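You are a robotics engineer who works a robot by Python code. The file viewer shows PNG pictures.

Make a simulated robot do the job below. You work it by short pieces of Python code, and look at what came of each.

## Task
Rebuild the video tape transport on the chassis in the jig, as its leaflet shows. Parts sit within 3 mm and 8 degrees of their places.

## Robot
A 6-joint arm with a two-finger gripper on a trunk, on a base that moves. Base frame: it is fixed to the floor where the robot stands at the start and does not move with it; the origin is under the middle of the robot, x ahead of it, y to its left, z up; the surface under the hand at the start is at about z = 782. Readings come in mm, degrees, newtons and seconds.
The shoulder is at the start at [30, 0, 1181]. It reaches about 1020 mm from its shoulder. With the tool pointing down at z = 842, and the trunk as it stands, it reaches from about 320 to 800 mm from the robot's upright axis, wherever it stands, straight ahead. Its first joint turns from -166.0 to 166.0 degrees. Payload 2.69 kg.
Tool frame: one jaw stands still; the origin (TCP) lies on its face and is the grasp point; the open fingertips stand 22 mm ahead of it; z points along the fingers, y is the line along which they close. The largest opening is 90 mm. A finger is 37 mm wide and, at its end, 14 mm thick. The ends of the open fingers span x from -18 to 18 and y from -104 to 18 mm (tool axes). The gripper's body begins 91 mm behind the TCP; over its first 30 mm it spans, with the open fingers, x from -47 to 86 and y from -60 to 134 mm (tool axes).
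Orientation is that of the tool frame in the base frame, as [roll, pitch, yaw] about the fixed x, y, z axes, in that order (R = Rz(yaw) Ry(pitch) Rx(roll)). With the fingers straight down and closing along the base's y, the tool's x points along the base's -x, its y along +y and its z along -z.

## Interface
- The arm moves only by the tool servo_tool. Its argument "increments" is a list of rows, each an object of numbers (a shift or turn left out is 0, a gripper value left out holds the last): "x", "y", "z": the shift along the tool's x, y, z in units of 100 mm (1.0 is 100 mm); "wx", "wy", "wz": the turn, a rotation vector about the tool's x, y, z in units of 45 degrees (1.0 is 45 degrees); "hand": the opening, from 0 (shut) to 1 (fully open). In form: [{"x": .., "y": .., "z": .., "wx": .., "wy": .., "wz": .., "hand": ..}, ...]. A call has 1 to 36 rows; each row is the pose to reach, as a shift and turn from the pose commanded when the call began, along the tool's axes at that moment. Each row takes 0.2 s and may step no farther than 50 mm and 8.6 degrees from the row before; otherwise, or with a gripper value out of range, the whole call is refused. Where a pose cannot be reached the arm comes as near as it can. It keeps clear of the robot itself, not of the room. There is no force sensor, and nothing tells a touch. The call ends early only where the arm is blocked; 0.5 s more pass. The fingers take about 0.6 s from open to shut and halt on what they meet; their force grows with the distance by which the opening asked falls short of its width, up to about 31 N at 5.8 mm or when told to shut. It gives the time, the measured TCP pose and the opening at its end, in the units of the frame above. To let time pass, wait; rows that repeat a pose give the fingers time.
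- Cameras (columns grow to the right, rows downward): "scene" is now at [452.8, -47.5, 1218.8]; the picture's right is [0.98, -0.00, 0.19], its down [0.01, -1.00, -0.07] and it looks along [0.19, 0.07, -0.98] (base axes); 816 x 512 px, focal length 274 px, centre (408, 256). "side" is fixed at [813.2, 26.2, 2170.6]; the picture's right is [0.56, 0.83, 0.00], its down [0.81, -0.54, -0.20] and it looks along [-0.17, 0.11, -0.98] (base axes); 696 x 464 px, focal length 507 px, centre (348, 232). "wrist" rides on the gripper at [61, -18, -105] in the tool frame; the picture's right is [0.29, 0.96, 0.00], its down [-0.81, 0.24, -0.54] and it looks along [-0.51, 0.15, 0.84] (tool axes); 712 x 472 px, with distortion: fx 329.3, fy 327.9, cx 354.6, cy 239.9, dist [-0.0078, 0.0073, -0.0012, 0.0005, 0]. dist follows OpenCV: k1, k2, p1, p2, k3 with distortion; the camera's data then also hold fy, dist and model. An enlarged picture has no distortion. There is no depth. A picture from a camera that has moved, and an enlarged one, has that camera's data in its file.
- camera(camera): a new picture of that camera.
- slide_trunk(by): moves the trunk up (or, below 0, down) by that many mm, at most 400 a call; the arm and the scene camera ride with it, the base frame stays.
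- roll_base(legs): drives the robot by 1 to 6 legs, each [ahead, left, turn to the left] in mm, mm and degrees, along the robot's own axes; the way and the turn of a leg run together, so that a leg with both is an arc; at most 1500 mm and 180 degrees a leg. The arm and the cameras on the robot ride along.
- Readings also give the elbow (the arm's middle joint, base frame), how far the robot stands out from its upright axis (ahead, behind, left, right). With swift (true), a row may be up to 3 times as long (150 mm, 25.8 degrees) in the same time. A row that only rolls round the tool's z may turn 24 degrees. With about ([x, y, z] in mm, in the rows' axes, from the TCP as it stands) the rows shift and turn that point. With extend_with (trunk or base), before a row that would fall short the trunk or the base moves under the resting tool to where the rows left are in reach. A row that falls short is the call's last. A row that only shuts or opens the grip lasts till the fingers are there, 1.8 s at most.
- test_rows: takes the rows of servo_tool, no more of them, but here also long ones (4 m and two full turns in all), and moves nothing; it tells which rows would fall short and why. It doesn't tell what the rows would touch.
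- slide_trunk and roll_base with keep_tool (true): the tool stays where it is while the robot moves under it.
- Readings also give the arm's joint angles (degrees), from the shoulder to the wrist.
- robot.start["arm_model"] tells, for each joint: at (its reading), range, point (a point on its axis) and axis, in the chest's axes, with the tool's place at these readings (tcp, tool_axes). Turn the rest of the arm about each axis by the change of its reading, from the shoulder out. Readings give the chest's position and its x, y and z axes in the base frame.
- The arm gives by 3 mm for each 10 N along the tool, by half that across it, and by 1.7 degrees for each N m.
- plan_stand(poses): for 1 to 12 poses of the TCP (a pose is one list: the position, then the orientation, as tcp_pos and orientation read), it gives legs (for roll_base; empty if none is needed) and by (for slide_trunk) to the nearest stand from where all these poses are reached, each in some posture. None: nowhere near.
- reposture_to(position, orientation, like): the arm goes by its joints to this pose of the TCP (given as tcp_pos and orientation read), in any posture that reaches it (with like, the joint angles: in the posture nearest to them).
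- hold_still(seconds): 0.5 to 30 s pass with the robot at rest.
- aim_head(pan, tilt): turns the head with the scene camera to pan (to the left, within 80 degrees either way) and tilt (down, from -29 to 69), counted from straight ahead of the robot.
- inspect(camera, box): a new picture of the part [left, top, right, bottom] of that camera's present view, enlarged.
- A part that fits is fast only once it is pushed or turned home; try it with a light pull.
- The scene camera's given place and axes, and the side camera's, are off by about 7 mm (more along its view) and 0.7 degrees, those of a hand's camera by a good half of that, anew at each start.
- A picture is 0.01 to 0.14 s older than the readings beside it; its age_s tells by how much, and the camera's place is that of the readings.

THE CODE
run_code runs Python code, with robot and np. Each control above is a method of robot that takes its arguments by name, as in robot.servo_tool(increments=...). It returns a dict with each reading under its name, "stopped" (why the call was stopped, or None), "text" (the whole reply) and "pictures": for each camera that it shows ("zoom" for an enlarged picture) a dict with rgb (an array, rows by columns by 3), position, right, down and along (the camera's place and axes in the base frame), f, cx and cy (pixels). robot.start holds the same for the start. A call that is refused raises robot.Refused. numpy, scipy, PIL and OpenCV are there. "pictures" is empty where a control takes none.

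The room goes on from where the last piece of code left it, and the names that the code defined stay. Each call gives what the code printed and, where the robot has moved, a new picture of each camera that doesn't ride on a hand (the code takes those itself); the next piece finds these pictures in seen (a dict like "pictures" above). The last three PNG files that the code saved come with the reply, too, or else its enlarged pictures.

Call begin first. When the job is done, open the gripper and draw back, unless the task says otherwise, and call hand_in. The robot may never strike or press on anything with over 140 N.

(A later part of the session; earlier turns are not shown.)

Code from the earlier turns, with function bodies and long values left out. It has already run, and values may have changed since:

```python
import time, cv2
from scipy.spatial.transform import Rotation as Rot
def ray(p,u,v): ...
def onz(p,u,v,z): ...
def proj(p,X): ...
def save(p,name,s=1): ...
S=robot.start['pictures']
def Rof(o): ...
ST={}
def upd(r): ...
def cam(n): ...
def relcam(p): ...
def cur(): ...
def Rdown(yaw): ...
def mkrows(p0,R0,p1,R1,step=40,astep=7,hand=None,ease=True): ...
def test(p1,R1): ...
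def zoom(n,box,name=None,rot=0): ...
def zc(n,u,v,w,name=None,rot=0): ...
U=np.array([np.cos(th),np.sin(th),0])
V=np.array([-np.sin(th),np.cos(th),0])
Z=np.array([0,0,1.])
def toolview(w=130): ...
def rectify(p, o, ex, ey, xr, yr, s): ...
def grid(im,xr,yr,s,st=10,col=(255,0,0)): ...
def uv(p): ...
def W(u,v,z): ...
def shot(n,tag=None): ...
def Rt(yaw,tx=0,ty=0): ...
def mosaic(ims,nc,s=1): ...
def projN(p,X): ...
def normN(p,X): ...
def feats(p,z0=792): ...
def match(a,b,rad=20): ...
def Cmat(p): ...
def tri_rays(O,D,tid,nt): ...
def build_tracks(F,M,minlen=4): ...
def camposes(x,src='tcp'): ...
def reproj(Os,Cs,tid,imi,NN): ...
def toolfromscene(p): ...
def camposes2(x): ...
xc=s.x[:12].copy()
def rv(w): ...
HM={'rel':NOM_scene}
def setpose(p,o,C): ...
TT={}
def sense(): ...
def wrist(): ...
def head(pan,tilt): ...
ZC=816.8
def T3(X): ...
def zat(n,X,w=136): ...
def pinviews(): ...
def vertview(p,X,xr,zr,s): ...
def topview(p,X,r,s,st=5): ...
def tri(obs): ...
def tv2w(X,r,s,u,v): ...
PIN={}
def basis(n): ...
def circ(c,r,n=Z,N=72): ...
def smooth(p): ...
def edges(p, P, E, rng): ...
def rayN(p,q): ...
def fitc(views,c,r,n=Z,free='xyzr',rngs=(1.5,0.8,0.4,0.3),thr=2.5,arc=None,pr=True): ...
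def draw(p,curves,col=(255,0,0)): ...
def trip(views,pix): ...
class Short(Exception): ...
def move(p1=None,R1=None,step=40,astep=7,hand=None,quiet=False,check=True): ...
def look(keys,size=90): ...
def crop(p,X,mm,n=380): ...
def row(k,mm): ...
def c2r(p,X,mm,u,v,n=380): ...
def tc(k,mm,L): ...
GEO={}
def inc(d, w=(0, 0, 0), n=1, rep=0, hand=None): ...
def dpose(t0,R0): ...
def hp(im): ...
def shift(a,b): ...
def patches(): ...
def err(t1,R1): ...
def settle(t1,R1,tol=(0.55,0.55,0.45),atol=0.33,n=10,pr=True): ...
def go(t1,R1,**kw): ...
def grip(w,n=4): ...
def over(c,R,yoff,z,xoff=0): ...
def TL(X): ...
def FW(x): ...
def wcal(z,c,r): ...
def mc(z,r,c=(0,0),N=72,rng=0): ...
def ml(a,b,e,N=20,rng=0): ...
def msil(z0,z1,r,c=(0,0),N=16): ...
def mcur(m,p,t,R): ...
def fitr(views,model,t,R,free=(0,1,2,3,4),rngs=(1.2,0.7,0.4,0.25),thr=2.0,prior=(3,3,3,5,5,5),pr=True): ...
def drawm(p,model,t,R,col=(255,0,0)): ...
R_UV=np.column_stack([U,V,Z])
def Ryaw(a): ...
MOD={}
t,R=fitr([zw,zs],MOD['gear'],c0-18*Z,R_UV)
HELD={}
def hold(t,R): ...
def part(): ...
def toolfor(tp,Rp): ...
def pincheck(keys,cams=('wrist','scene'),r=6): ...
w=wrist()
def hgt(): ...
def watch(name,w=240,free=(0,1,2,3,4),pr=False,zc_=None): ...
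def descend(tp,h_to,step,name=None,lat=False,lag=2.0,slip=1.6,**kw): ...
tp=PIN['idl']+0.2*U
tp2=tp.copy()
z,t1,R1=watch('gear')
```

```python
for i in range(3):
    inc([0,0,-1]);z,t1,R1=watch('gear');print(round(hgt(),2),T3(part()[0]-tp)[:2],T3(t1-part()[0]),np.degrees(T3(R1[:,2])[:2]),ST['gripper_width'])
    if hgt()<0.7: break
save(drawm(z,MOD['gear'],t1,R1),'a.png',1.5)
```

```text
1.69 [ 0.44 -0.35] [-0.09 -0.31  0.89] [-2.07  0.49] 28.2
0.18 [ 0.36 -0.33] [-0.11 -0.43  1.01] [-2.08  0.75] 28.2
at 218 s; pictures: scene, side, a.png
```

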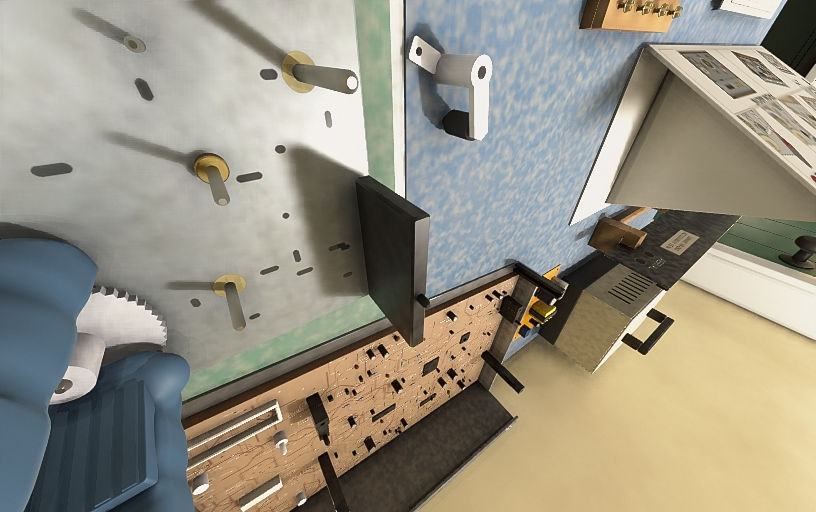

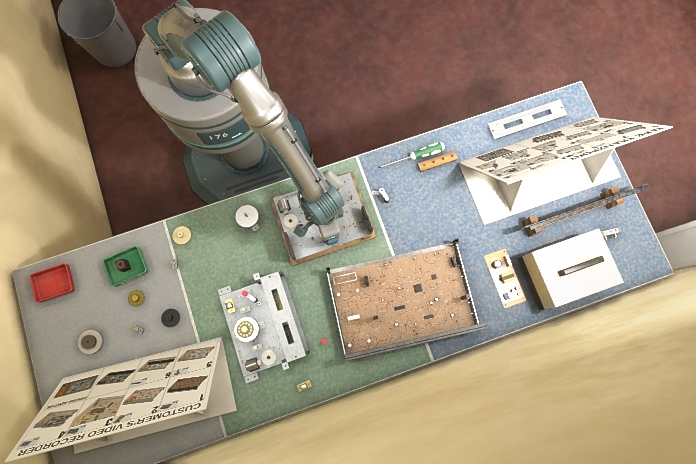

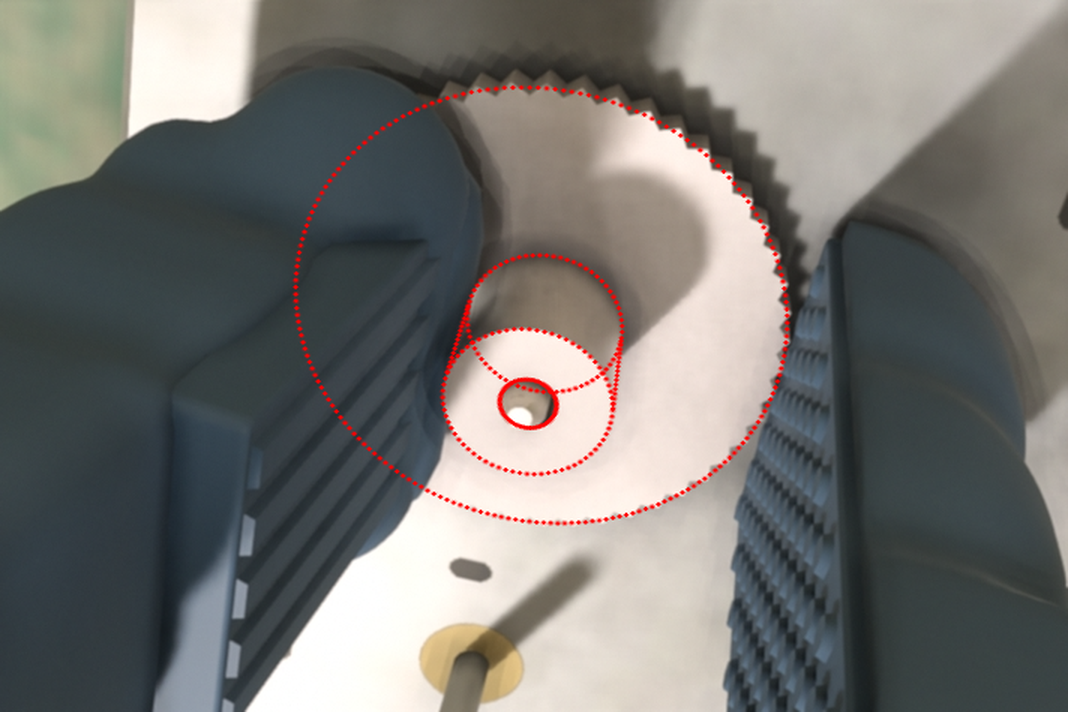

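```python
def release(w,back=1.5,up=60,pre=0.5):
    grip(w,4)
    inc(TT['R'][:,1]*back+Z*pre)
    inc(Z*8,n=2);inc(Z*(up-8),n=int(up/25)+1)
release(37,up=90)
head(0,0)
def scan(X,cams,w=170,yaw=90):
    vs=[]
    for c in cams:
        R=Rt(yaw);move(W(*c)-R@NOM_scene[0],R,quiet=True);upd(robot.hold_still(seconds=0.5));sense();vs.append(zat('scene',X,w))
    return vs
X=PIN['idl']-10*Z
vs=scan(X,[(400,275,1000),(480,200,1000)])
t,R=fitr(vs,MOD['gear'],PIN['idl']-20.5*Z,R_UV);print('h',t[2]-ZC)
save(mosaic([drawm(p,MOD['gear'],t,R) for p in vs],2),'a.png')
```

```text
grip 37 -> 36.9 [483.26 274.34 838.57] None
head home diff [-0.02  0.16  0.21] [ 0.03 -0.1   0.  ]
fit [506.04 274.94 816.24] tilt(u,v) [0.46 0.21] yaw -0.00 | tool [-76.17  89.2  119.35] n [62, 71, 52, 31, 200, 67, 72, 41, 27, 191] inl 0.68
h -0.5610990136370901
at 227 s; pictures: scene, side, a.png
```

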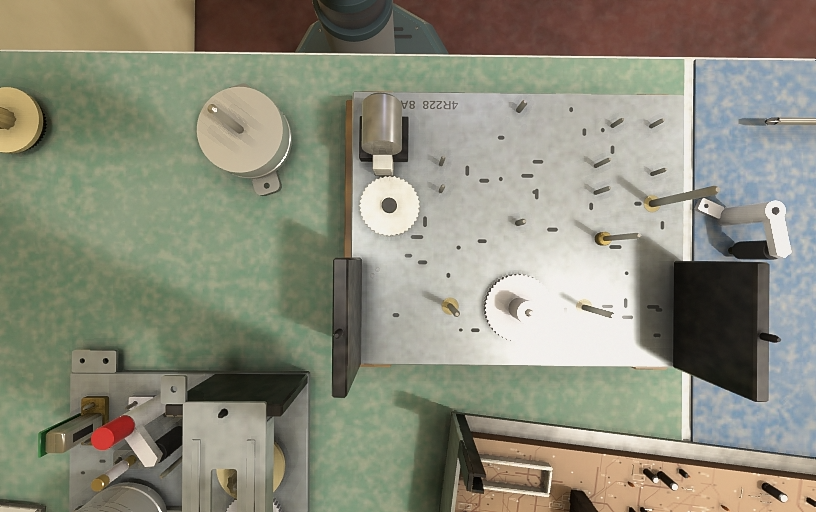

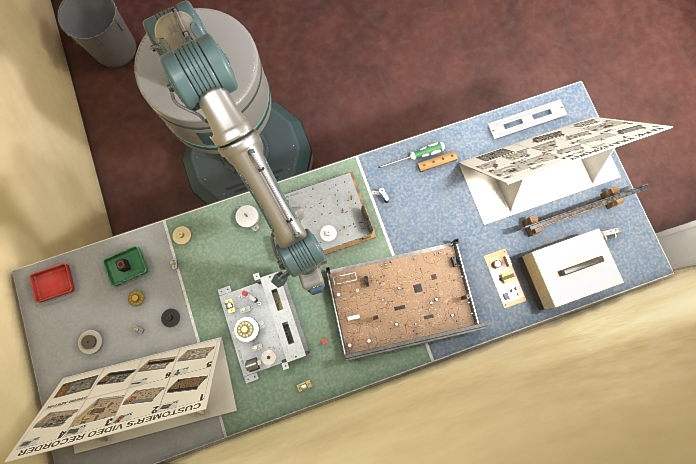

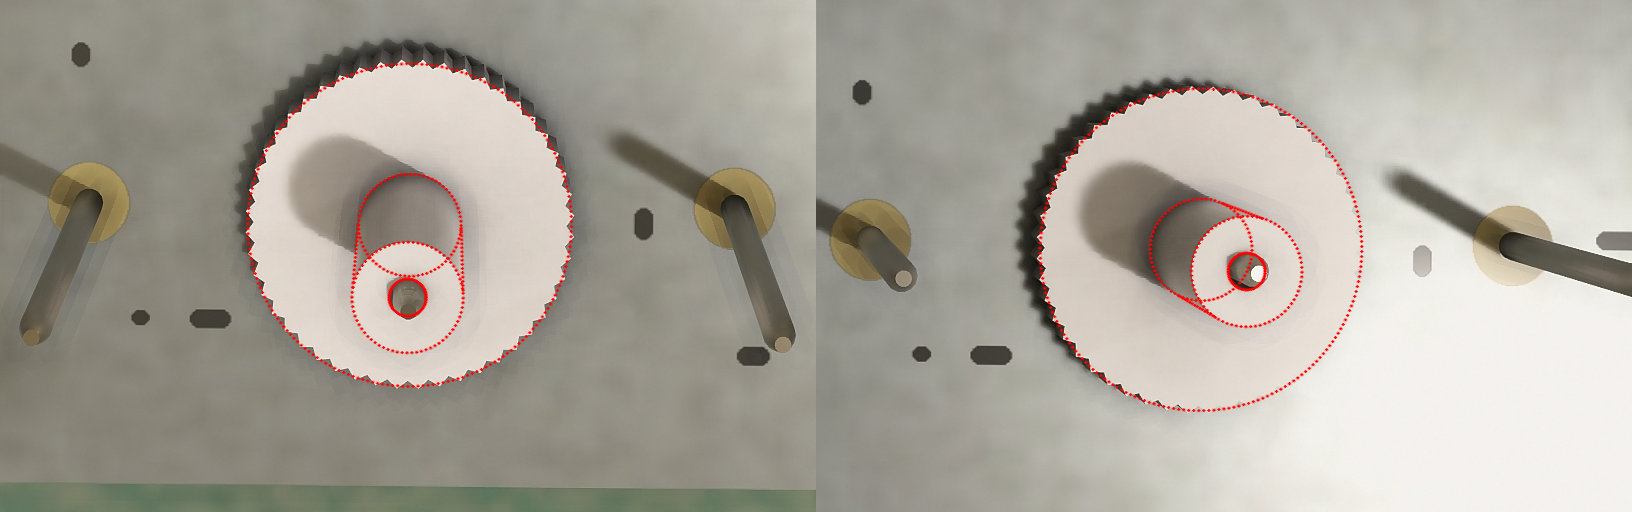

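```python
ZC=816.35;ZT=782.4
print(ST['head pan, tilt'])
def headrel(pan,tilt):
    Rr=rv([0,pan,0])@rv([tilt-0.1,0,0]);piv=NOM_scene[0]-np.array([0,25.8,98.05])
    return piv+Rr@np.array([0,25.8,98.05]),Rr@NOM_scene[1]
print(headrel(60,0)[0]-NOM_scene[0],headrel(0,30)[0]-NOM_scene[0],headrel(-35.1,45)[0]-NOM_scene[0],headrel(-35.1,45)[1][:,2])
def head(pan,tilt):
    sense();t,R=TT['t'],TT['R']
    upd(robot.aim_head(pan=pan,tilt=tilt));upd(robot.hold_still(seconds=0.5))
    HM['rel']=headrel(*ST['head pan, tilt']);sense();print('head',ST['head pan, tilt'],'tool jump',*dpose(t,R))
HM['rel']=headrel(*ST['head pan, tilt'])
def approach(c,R,yoff,z,w,zup=890,xoff=0,pre=7):
    move(over(c,R,yoff+1,zup,xoff),R,quiet=True,hand=w/90)
    go(over(c,R,yoff+0.7,z+pre+25,xoff),R,step=20,pr=False,tol=(.8,.8,1.5))
    go(over(c,R,yoff+0.7,z+pre,xoff),R,step=10,pr=False,tol=(.55,.55,1))
    go(over(c,R,yoff,z,xoff),R,step=4);print('part in tool',TL(c))
MOD['reel']=[mc(22,2.15),mc(7.5,25,N=120),mc(22,7.3,rng=0.9)]
move(W(500,200,960),Rt(90),quiet=True)
cb=GEO['rb_disc'][0].copy();cb[2]=ZT
move(over(cb,Rt(60),26,940),Rt(60))
approach(cb,Rt(60),25.8,808.7,42)
z=zat('wrist',FW([0,-24,12]),240);save(drawm(z,MOD['reel'],cb,R_UV),'a.png',1.5)
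t,R=fitr([z],MOD['reel'],cb,R_UV);print(T3(t-cb))
```

```text
[0.0, 0.1]
[ 84.87   0.17 -49.05] [  0.   -52.31  -0.19] [-50.41 -76.74 -26.33] [-0.41 -0.71  0.58]
-> [346.79 -95.1  939.98] err [-2.55 -0.57 -0.02] [ 0.15  0.03 -0.32] w 36.9 j [26.5, 14.9, 0.0, 125.6, 0.3, 39.5, -85.5]
settled 1 [349.63 -94.44 808.85] err [0.12 0.19 0.15] [-0.1   0.25  0.05]
part in tool [  0.15 -25.87  26.37]
fit [ 372.03 -108.26  782.87] tilt(u,v) [0.13 0.13] yaw -0.00 | tool [  0.69 -26.38  25.91] n [72, 99, 67] inl 0.71
[ 0.17 -0.73  0.47]
at 236 s; pictures: scene, side, a.png
```

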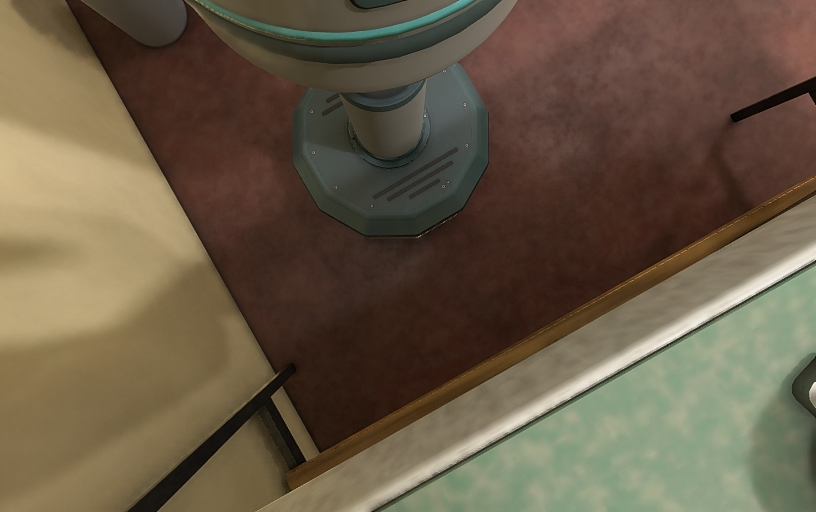

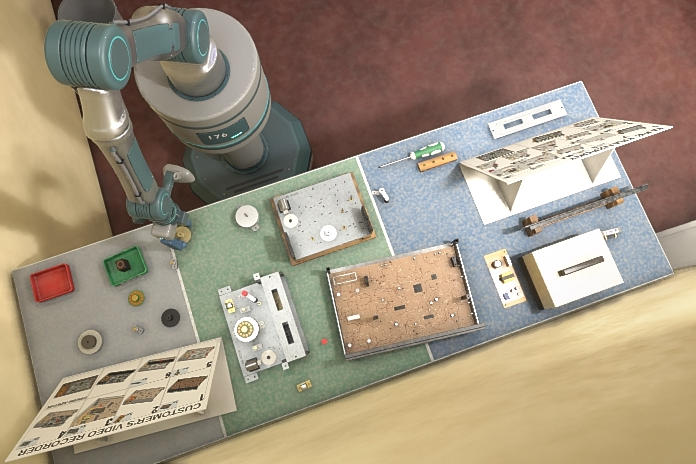

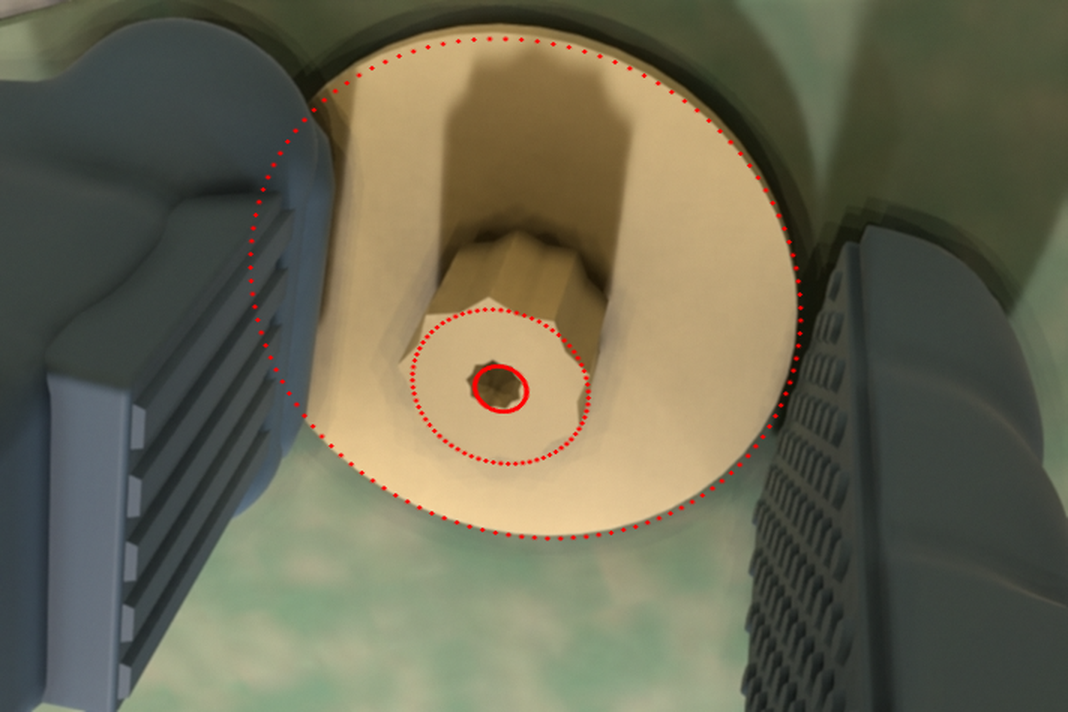

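```python
MOD['reel']=[mc(22,2.15,rng=0.5),mc(7.5,25,N=160)]
def stereo(name,t,R,zc_=10,ww=240,ws=300,**kw):
    X=t+R@[0,0,zc_];zw=zat('wrist',X,ww);zs=zat('scene',X,ws)
    t1,R1=fitr([zw,zs],MOD[name],t,R,**kw);fitr([zw],MOD[name],t1,R1,**kw)
    save(mosaic([drawm(p,MOD[name],t1,R1) for p in (zw,zs)],2),'a.png');return t1,R1
grip(29,6)
z=zat('wrist',FW([0,-24,12]),240);t,R=fitr([z],MOD['reel'],t+TT['R'][:,1]*1.2,R_UV);hold(t,R)
inc([0,0,10],n=4);inc([0,0,70],n=5);print(ST['gripper_width'])
head(-35,38)
t,R=stereo('reel',*part());hold(t,R)
```

```text
grip 29 -> 31.6 [348.9  -94.62 808.92] None
fit [ 370.35 -107.68  783.66] tilt(u,v) [0.04 0.25] yaw -0.00 | tool [  0.55 -25.14  25.22] n [72, 110] inl 0.84
31.6
head [-35.1, 37.9] tool jump [-0.17 -0.56  0.04] [-0.   -0.01 -0.04]
fit [ 369.7  -108.64  864.67] tilt(u,v) [-0.07  0.3 ] yaw -0.04 | tool [  0.52 -25.2   25.27] n [72, 117, 46, 13] inl 0.76
fit [ 369.74 -108.53  864.47] tilt(u,v) [-0.09  0.22] yaw -0.04 | tool [  0.41 -25.18  25.46] n [72, 118] inl 0.88
at 242 s; pictures: scene, side, a.png
```

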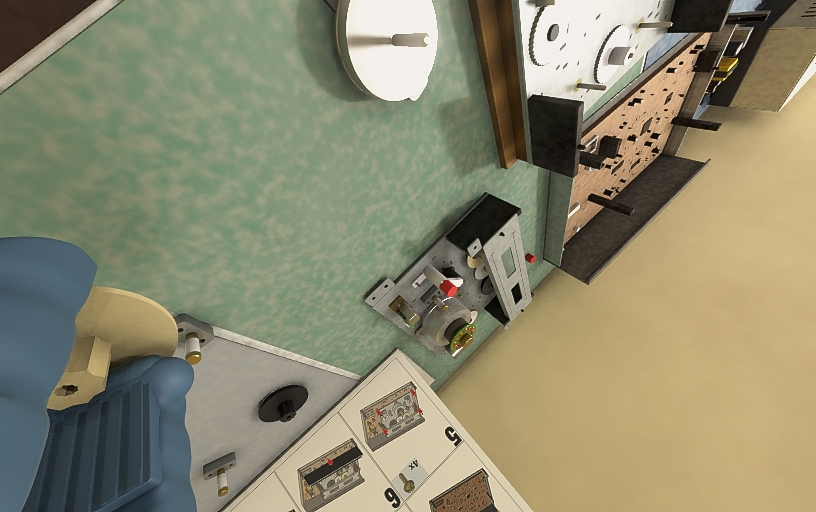

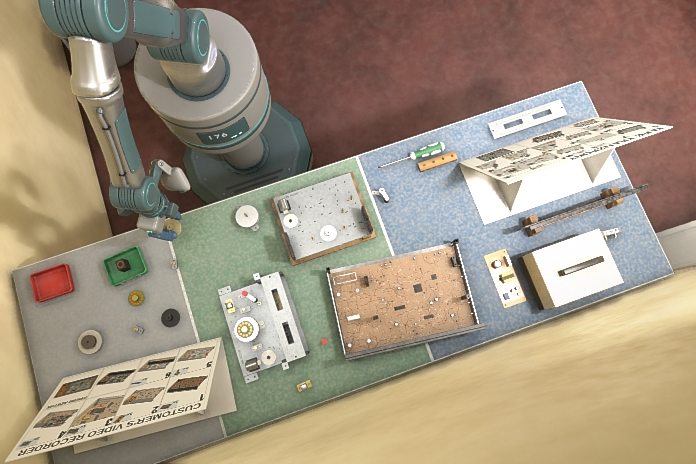

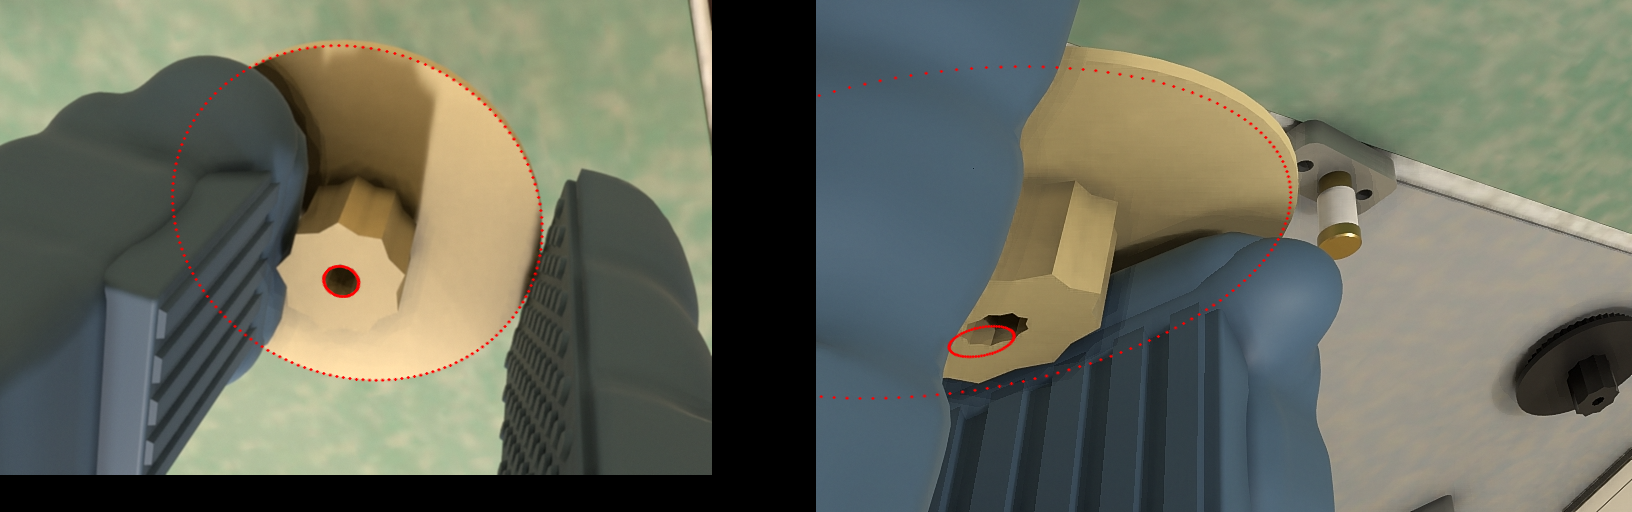

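```python
def rawhead(pan,tilt):
    upd(robot.aim_head(pan=pan,tilt=tilt));upd(robot.hold_still(seconds=0.5));p=robot.camera(camera='scene')['pictures']['scene'];return p['position'],Cmat(p)
L=[]
for i in range(3):
    o,C=rawhead(0,0);h0=list(ST['head pan, tilt']);R=C@NOM_scene[1].T;t=o-R@NOM_scene[0]
    o,C=rawhead(-35,38);rel=(R.T@(o-t),R.T@C);m=headrel(*ST['head pan, tilt']);L.append(rel)
    print(h0,ST['head pan, tilt'],T3(t),rel[0],rel[0]-m[0],Rot.from_matrix(m[1].T@rel[1]).as_rotvec(degrees=True))
HREL={(0,0):NOM_scene,(-35,38):(np.mean([l[0] for l in L],0),Rot.from_matrix([l[1] for l in L]).mean().as_matrix())}
HM['rel']=HREL[-35,38]
def head(pan,tilt):
    sense();t,R=TT['t'],TT['R'];o,C=rawhead(pan,tilt)
    HM['rel']=HREL.get((pan,tilt),(R.T@(o-t),R.T@C));sense();print('head',ST['head pan, tilt'],'tool jump',*dpose(t,R))
sense()
t,R=part()
t,R=stereo('reel',t-0.7*Z,R,rngs=(1.5,1.2,.8,.5,.3),thr=1.2);hold(t,R)
```

```text
[0.0, 0.1] [-35.1, 37.9] [348.43 -95.23 889.47] [-53.46  49.15 -86.99] [ 0.26 -0.01 -0.54] [-0.08 -0.02  0.01]
[0.1, 0.0] [-35.0, 37.9] [348.3  -95.28 889.43] [-53.45  49.16 -86.94] [ 0.14  0.   -0.59] [-0.08  0.07  0.06]
[-0.1, 0.1] [-35.1, 38.1] [348.55 -95.03 889.48] [-53.28  48.94 -87.  ] [ 0.36  0.11 -0.44] [-0.04 -0.07 -0.02]
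fit [ 370.26 -107.99  863.55] tilt(u,v) [-0.    0.05] yaw -0.07 | tool [  0.09 -25.08  26.06] n [72, 117, 69, 64] inl 0.63
fit [ 370.17 -108.36  864.21] tilt(u,v) [-0.16  0.25] yaw -0.06 | tool [  0.45 -25.19  25.39] n [72, 119] inl 0.88
at 254 s; pictures: scene, side, a.png
```

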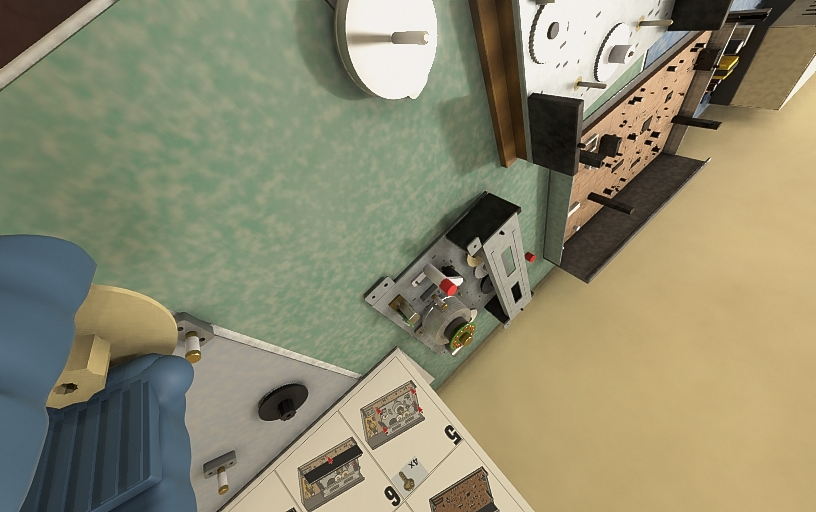

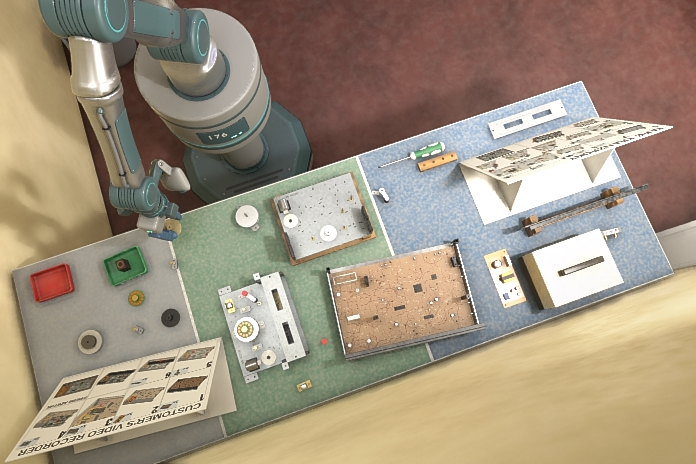

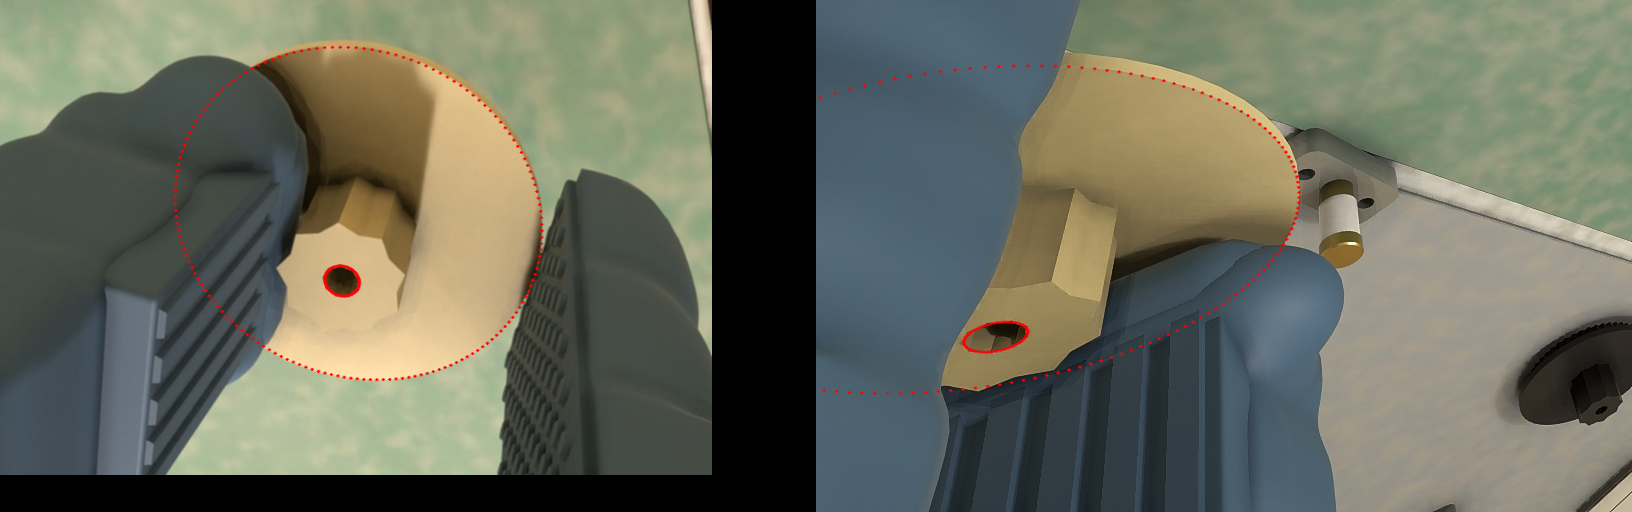

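```python
v=FW([0,-24,20])-TT['wo'];v/=np.linalg.norm(v);xc[6:9]+=TT['wC'].T@v*0.65;sense()
def aimR(Rtool):
    # tool orientation near Rtool that holds the part's axis upright
    n=(Rtool@HELD['R'])[:,2];ax=np.cross(n,Z);return rv(np.degrees(ax))@Rtool
def tl_for(tp,h,Rtool):
    p=np.array(tp,float);p[2]=ZC+h;return p-Rtool@HELD['t'],Rtool
Rr=aimR(Rt(108))
move(TT['t']+[0,0,55],None,quiet=True)
move(*tl_for(PIN['rl'],100,Rr),step=35)
go(*tl_for(PIN['rl'],40,Rr),step=15)
w=wrist();save(w,'b.png',1.5)
save(mosaic(pincheck(['rl','rr','d2','cap','gl2','gr2','pt','wl','idl']),8),'c.png')
t,R=stereo('reel',*part(),thr=1.2)
```

```text
-> [483.37 313.17 941.01] err [ 1.79  0.68 -1.42] [ 0.14  0.05 -0.19] w 31.6 j [-23.4, 30.9, 0.0, 98.6, 0.1, 50.4, -83.6]
settled 2 [481.96 311.96 882.53] err [ 0.38 -0.54  0.11] [ 0.13 -0.23 -0.18]
fit [506.22 319.5  856.97] tilt(u,v) [-0.57 -0.26] yaw 47.73 | tool [  0.24 -25.3   25.66] n [72, 106, 71, 58] inl 0.68
fit [506.62 318.09 859.01] tilt(u,v) [-1.13  0.1 ] yaw 47.73 | tool [  1.7  -25.26  23.62] n [72, 106] inl 0.72
at 261 s; pictures: scene, side, b.png, c.png, a.png
```

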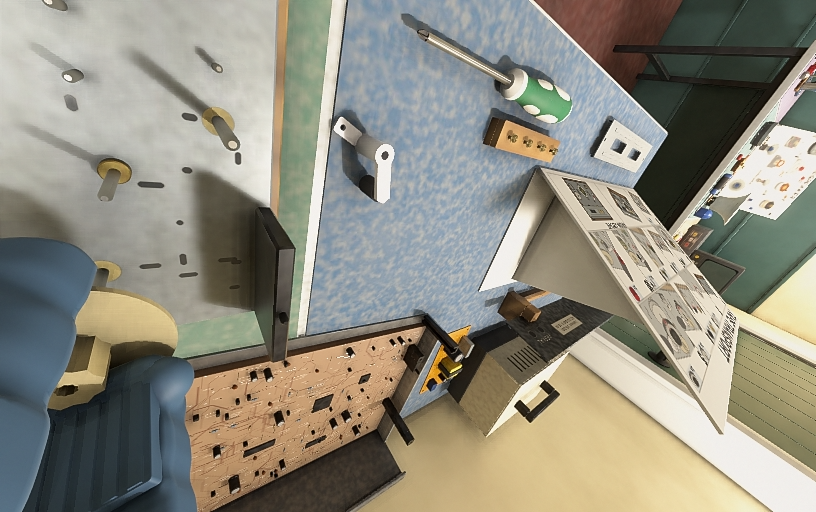

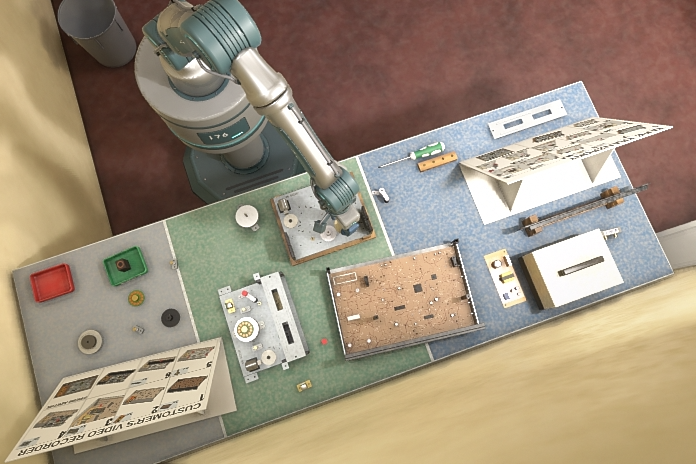

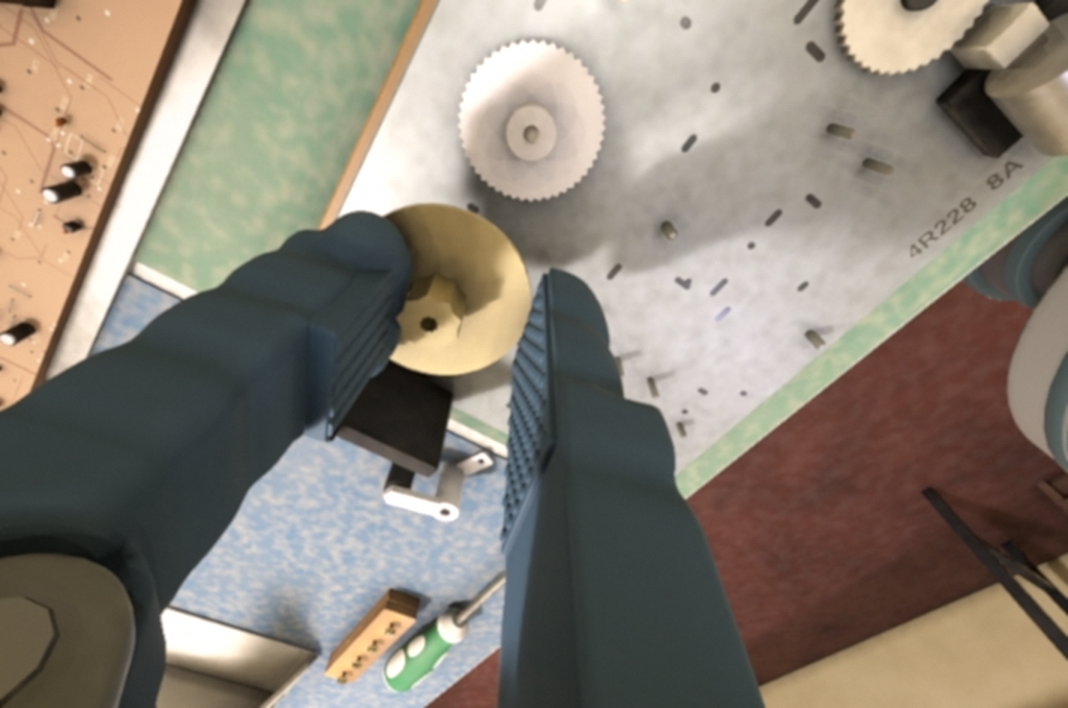

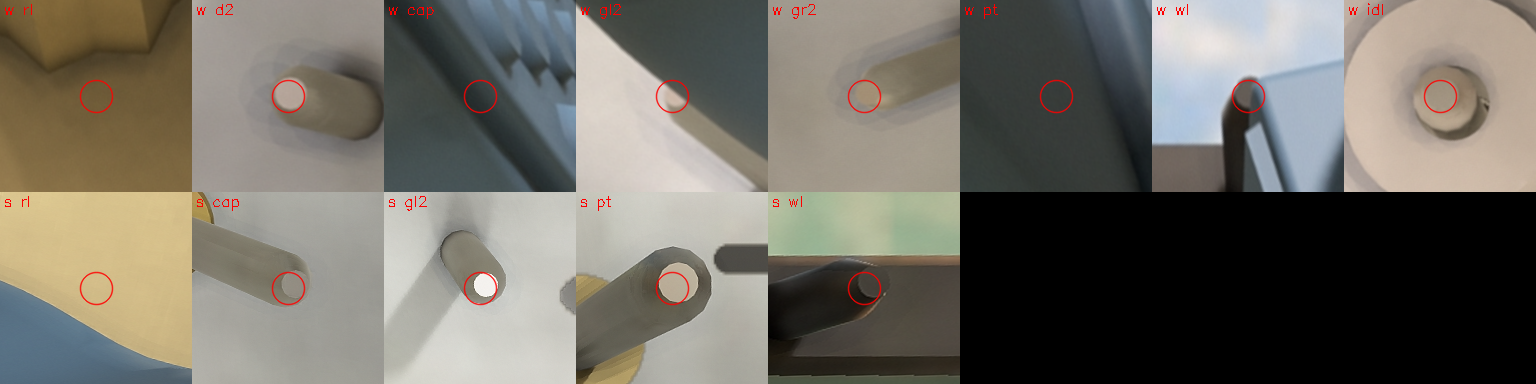

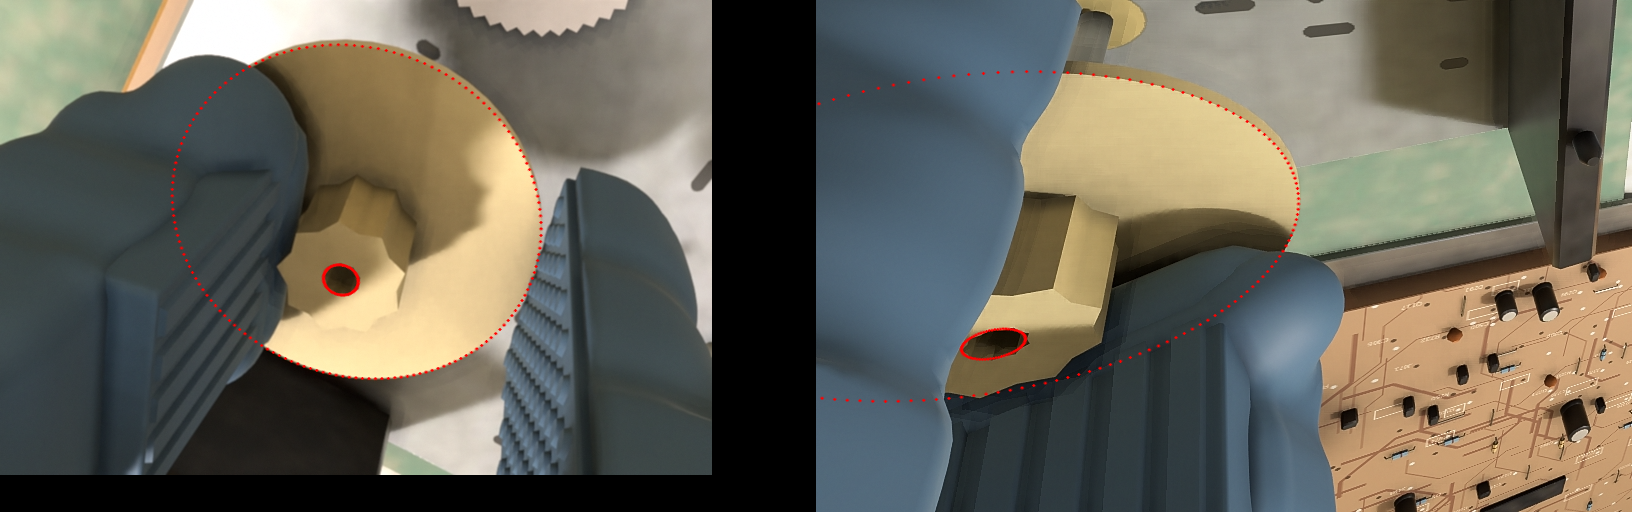

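```python
hold(t,R)
WOPT=dict(zc_=10,ww=240,ws=300,free=(0,1,2,3,4),thr=1.2)
def watch(name,**kw):
    o=dict(WOPT);o.update(kw)
    t,R=part();X=t+R@[0,0,o['zc_']];vs=[zat('wrist',X,o['ww'])]
    if o['ws']: vs.append(zat('scene',X,o['ws']))
    t1,R1=fitr(vs,MOD[name],t,R,free=o['free'],prior=(1,1,1,3,3,3),pr=False,thr=o['thr']);return vs,t1,R1
def show(name,**kw):
    vs,t1,R1=watch(name,**kw);save(mosaic([drawm(p,MOD[name],t1,R1) for p in vs],2),'a.png');return t1,R1
tp=PIN['rl']+0.2*U+0.15*V
descend(tp,29,5,None,lat=True)
settle(*tl_for(tp,28,Rr),tol=(.5,.5,.8))
ok=descend(tp,20,1.3,'reel')
if ok: ok=descend(tp,1.0,2.2,'reel',lag=2.6)
show('reel')
```

```text
h 37.0 lat 0.38 -0.32 lag 0.2 w 31.6
h 32.9 lat 0.39 -0.02 lag 0.0 w 31.6
h 28.3 lat -0.19 0.06 lag -0.7 w 31.6
settled 0 [481.21 312.79 870.22] err [-0.31  0.08  0.19] [ 0.12 -0.22 -0.17]
h 27.3 lat 0.30 -0.33 lag 0.2 w 31.6 inhand [ 0.   -0.04  0.04] tilt [-0.61 -0.19]
h 26.8 lat 0.28 0.28 lag 0.9 w 31.6 inhand [ 0.01 -0.04  0.03] tilt [-0.64 -0.18]
h 24.7 lat -0.44 0.17 lag -0.0 w 31.6 inhand [ 0.02 -0.05  0.05] tilt [-0.69 -0.16]
h 23.7 lat -0.28 0.22 lag 0.1 w 31.6 inhand [ 0.02 -0.    0.02] tilt [-0.61 -0.21]
h 23.0 lat 0.14 -0.16 lag 0.6 w 31.6 inhand [-0.01 -0.03  0.02] tilt [-0.6 -0.2]
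h 21.2 lat 0.18 0.32 lag -0.0 w 31.6 inhand [-0.   -0.04  0.05] tilt [-0.61 -0.14]
h 20.8 lat 0.43 -0.08 lag 0.8 w 31.6 inhand [ 0.01 -0.04  0.04] tilt [-0.62 -0.17]
h 18.0 lat 0.32 0.30 lag -0.5 w 31.6 inhand [-0.01 -0.08  0.05] tilt [-0.66 -0.03]
h 16.5 lat 0.48 -0.07 lag 0.2 w 31.6 inhand [ 0.   -0.07  0.06] tilt [-0.71 -0.11]
h 14.1 lat 0.50 -0.15 lag -0.1 w 31.6 inhand [-0.   -0.05  0.06] tilt [-0.7  -0.23]
h 12.1 lat 0.45 0.25 lag 0.1 w 31.6 inhand [-0.   -0.06  0.05] tilt [-0.78 -0.15]
h 10.5 lat 0.54 0.07 lag 0.7 w 31.6 inhand [-0.03 -0.07  0.07] tilt [-0.69 -0.16]
h 7.3 lat 0.46 0.20 lag -0.3 w 31.6 inhand [-0.03 -0.06  0.01] tilt [-0.55 -0.15]
h 5.6 lat -0.05 -0.26 lag 0.2 w 31.6 inhand [-0.02 -0.09  0.03] tilt [-0.65 -0.14]
h 4.0 lat -0.11 0.11 lag 0.8 w 31.6 inhand [-0.03 -0.06 -0.01] tilt [-0.51 -0.08]
h 1.2 lat 0.09 -0.28 lag 0.2 w 31.6 inhand [-0.04 -0.09  0.02] tilt [-0.53 -0.14]
at 271 s; pictures: scene, side, a.png
```

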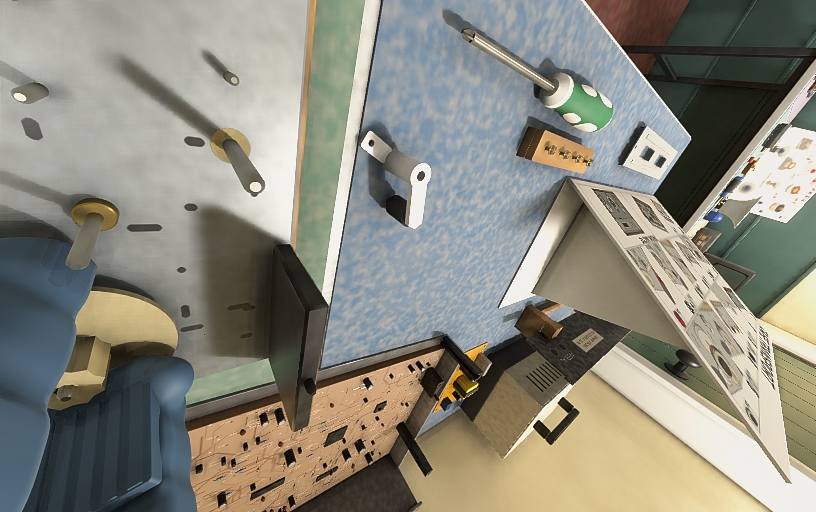

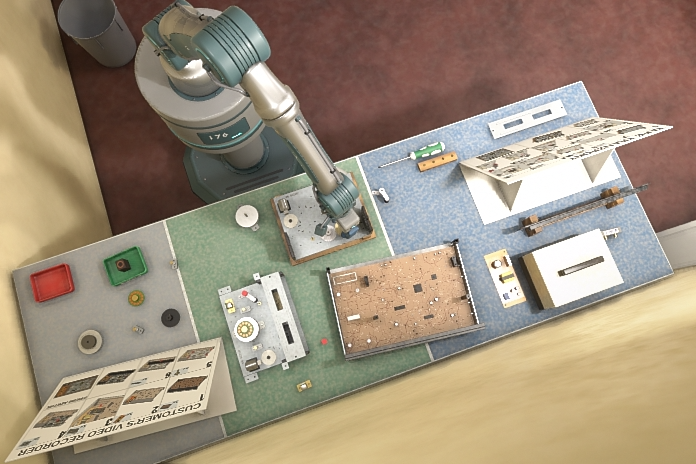

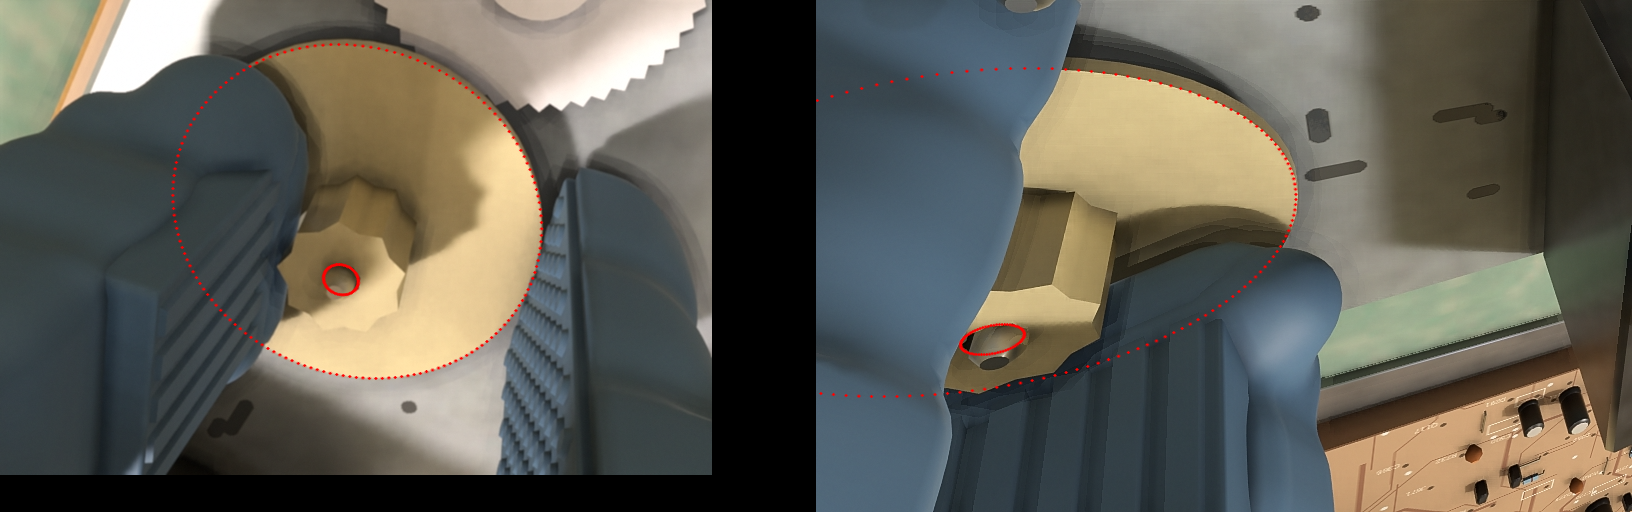

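```python
inc([0,0,-1.3]);print(hgt())
release(40,up=100)
ck=GEO['rk_disc'][0].copy();ck[2]=ZT
move(over(ck,Rt(90),26,945),Rt(90))
approach(ck,Rt(90),26.0,808.7,42)
t,R=stereo('reel',ck,R_UV,thr=0.8);print(T3(t-ck))
```

```text
0.40742913661836155
grip 40 -> 39.8 [481.64 312.78 841.78] None
-> [ 555.79 -193.57  945.71] err [2.67 2.09 0.71] [-0.14 -0.07  0.09] w 39.8 j [26.3, 41.1, 0.0, 79.2, -0.1, 59.5, -115.4]
settled 3 [ 553.26 -195.8   808.93] err [ 0.13 -0.13  0.23] [ 0.15 -0.17  0.11]
part in tool [ -0.01 -25.79  26.61]
fit [ 579.54 -195.75  782.35] tilt(u,v) [0.02 0.18] yaw -0.00 | tool [  0.07 -26.2   26.67] n [72, 135, 72, 70] inl 0.72
fit [ 579.5  -195.62  782.11] tilt(u,v) [-0.06  0.03] yaw 0.00 | tool [ -0.05 -26.16  26.9 ] n [72, 132] inl 0.80
[ 0.41 -0.08 -0.05]
at 285 s; pictures: scene, side, a.png
```

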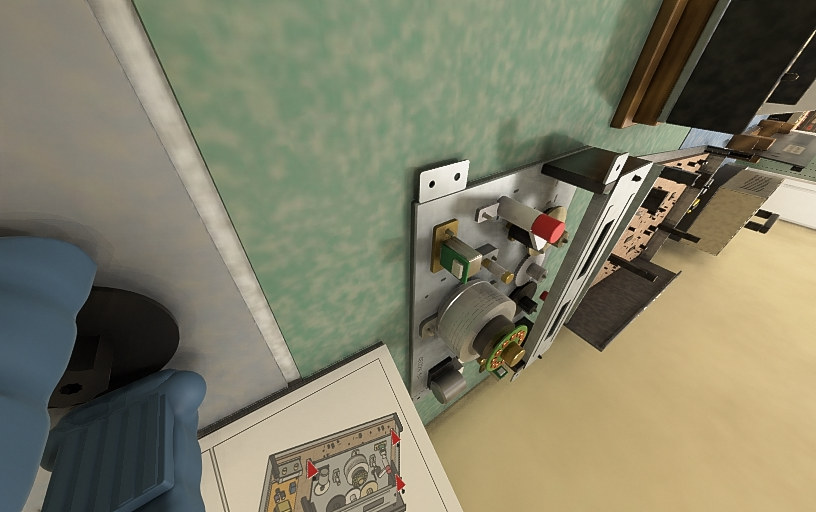

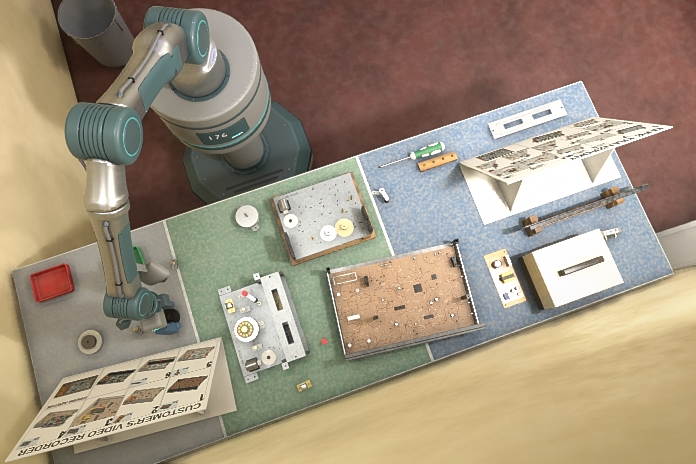

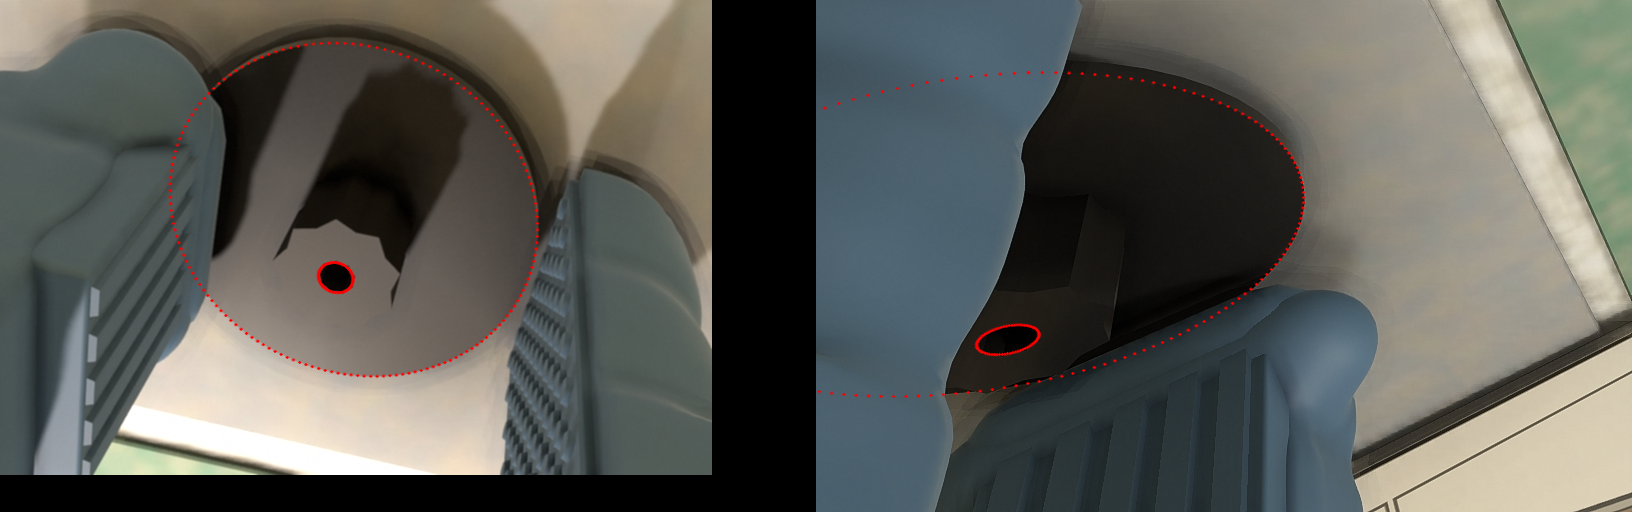

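```python
grip(29,6)
t,R=stereo('reel',t+TT['R'][:,1]*1.2+0.5*Z,R_UV,thr=0.8);hold(t,R)
inc([0,0,10],n=4);inc([0,0,130],n=6);print(ST['gripper_width'])
t,R=stereo('reel',*part(),thr=0.8);hold(t,R)
Rr=aimR(Rt(90))
move(*tl_for(PIN['rr'],105,Rr),step=35)
go(*tl_for(PIN['rr'],40,Rr),step=15)
save(mosaic(pincheck(['rl','rr','d2','cap','gl2','gr2','pt','wl','idl','wr']),8),'c.png')
t,R=stereo('reel',*part(),thr=0.8)
```

```text
grip 29 -> 31.5 [ 553.28 -196.15  808.32] None
fit [ 578.22 -196.38  782.68] tilt(u,v) [-0.    0.04] yaw 0.00 | tool [  0.19 -24.93  25.65] n [72, 116, 70, 64] inl 0.70
fit [ 578.34 -197.83  784.79] tilt(u,v) [-0.74  0.26] yaw 0.00 | tool [  1.64 -25.04  23.54] n [72, 118] inl 0.59
31.5
fit [ 577.15 -197.79  921.48] tilt(u,v) [-0.15  0.09] yaw -0.01 | tool [  0.2  -24.97  25.61] n [72, 123, 71, 66] inl 0.71
fit [ 577.13 -199.23  923.46] tilt(u,v) [-0.53  0.52] yaw -0.01 | tool [  1.65 -24.95  23.63] n [72, 108] inl 0.65
-> [481.5  233.76 952.52] err [0.81 3.37 5.49] [-0.2  -0.18  0.11] w 31.5 j [-15.8, 26.6, 0.0, 104.0, -0.4, 49.3, -73.2]
settled 6 [480.55 230.2  881.89] err [-0.15 -0.19 -0.14] [ 0.23 -0.04  0.12]
fit [505.5  230.09 856.25] tilt(u,v) [-0.21 -0.15] yaw -0.00 | tool [  0.23 -25.01  25.58] n [72, 107, 71, 73] inl 0.65
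fit [505.4  228.83 857.89] tilt(u,v) [-0.39  0.25] yaw -0.00 | tool [  1.48 -24.9   23.94] n [72, 110] inl 0.54
at 297 s; pictures: scene, side, c.png, a.png
```

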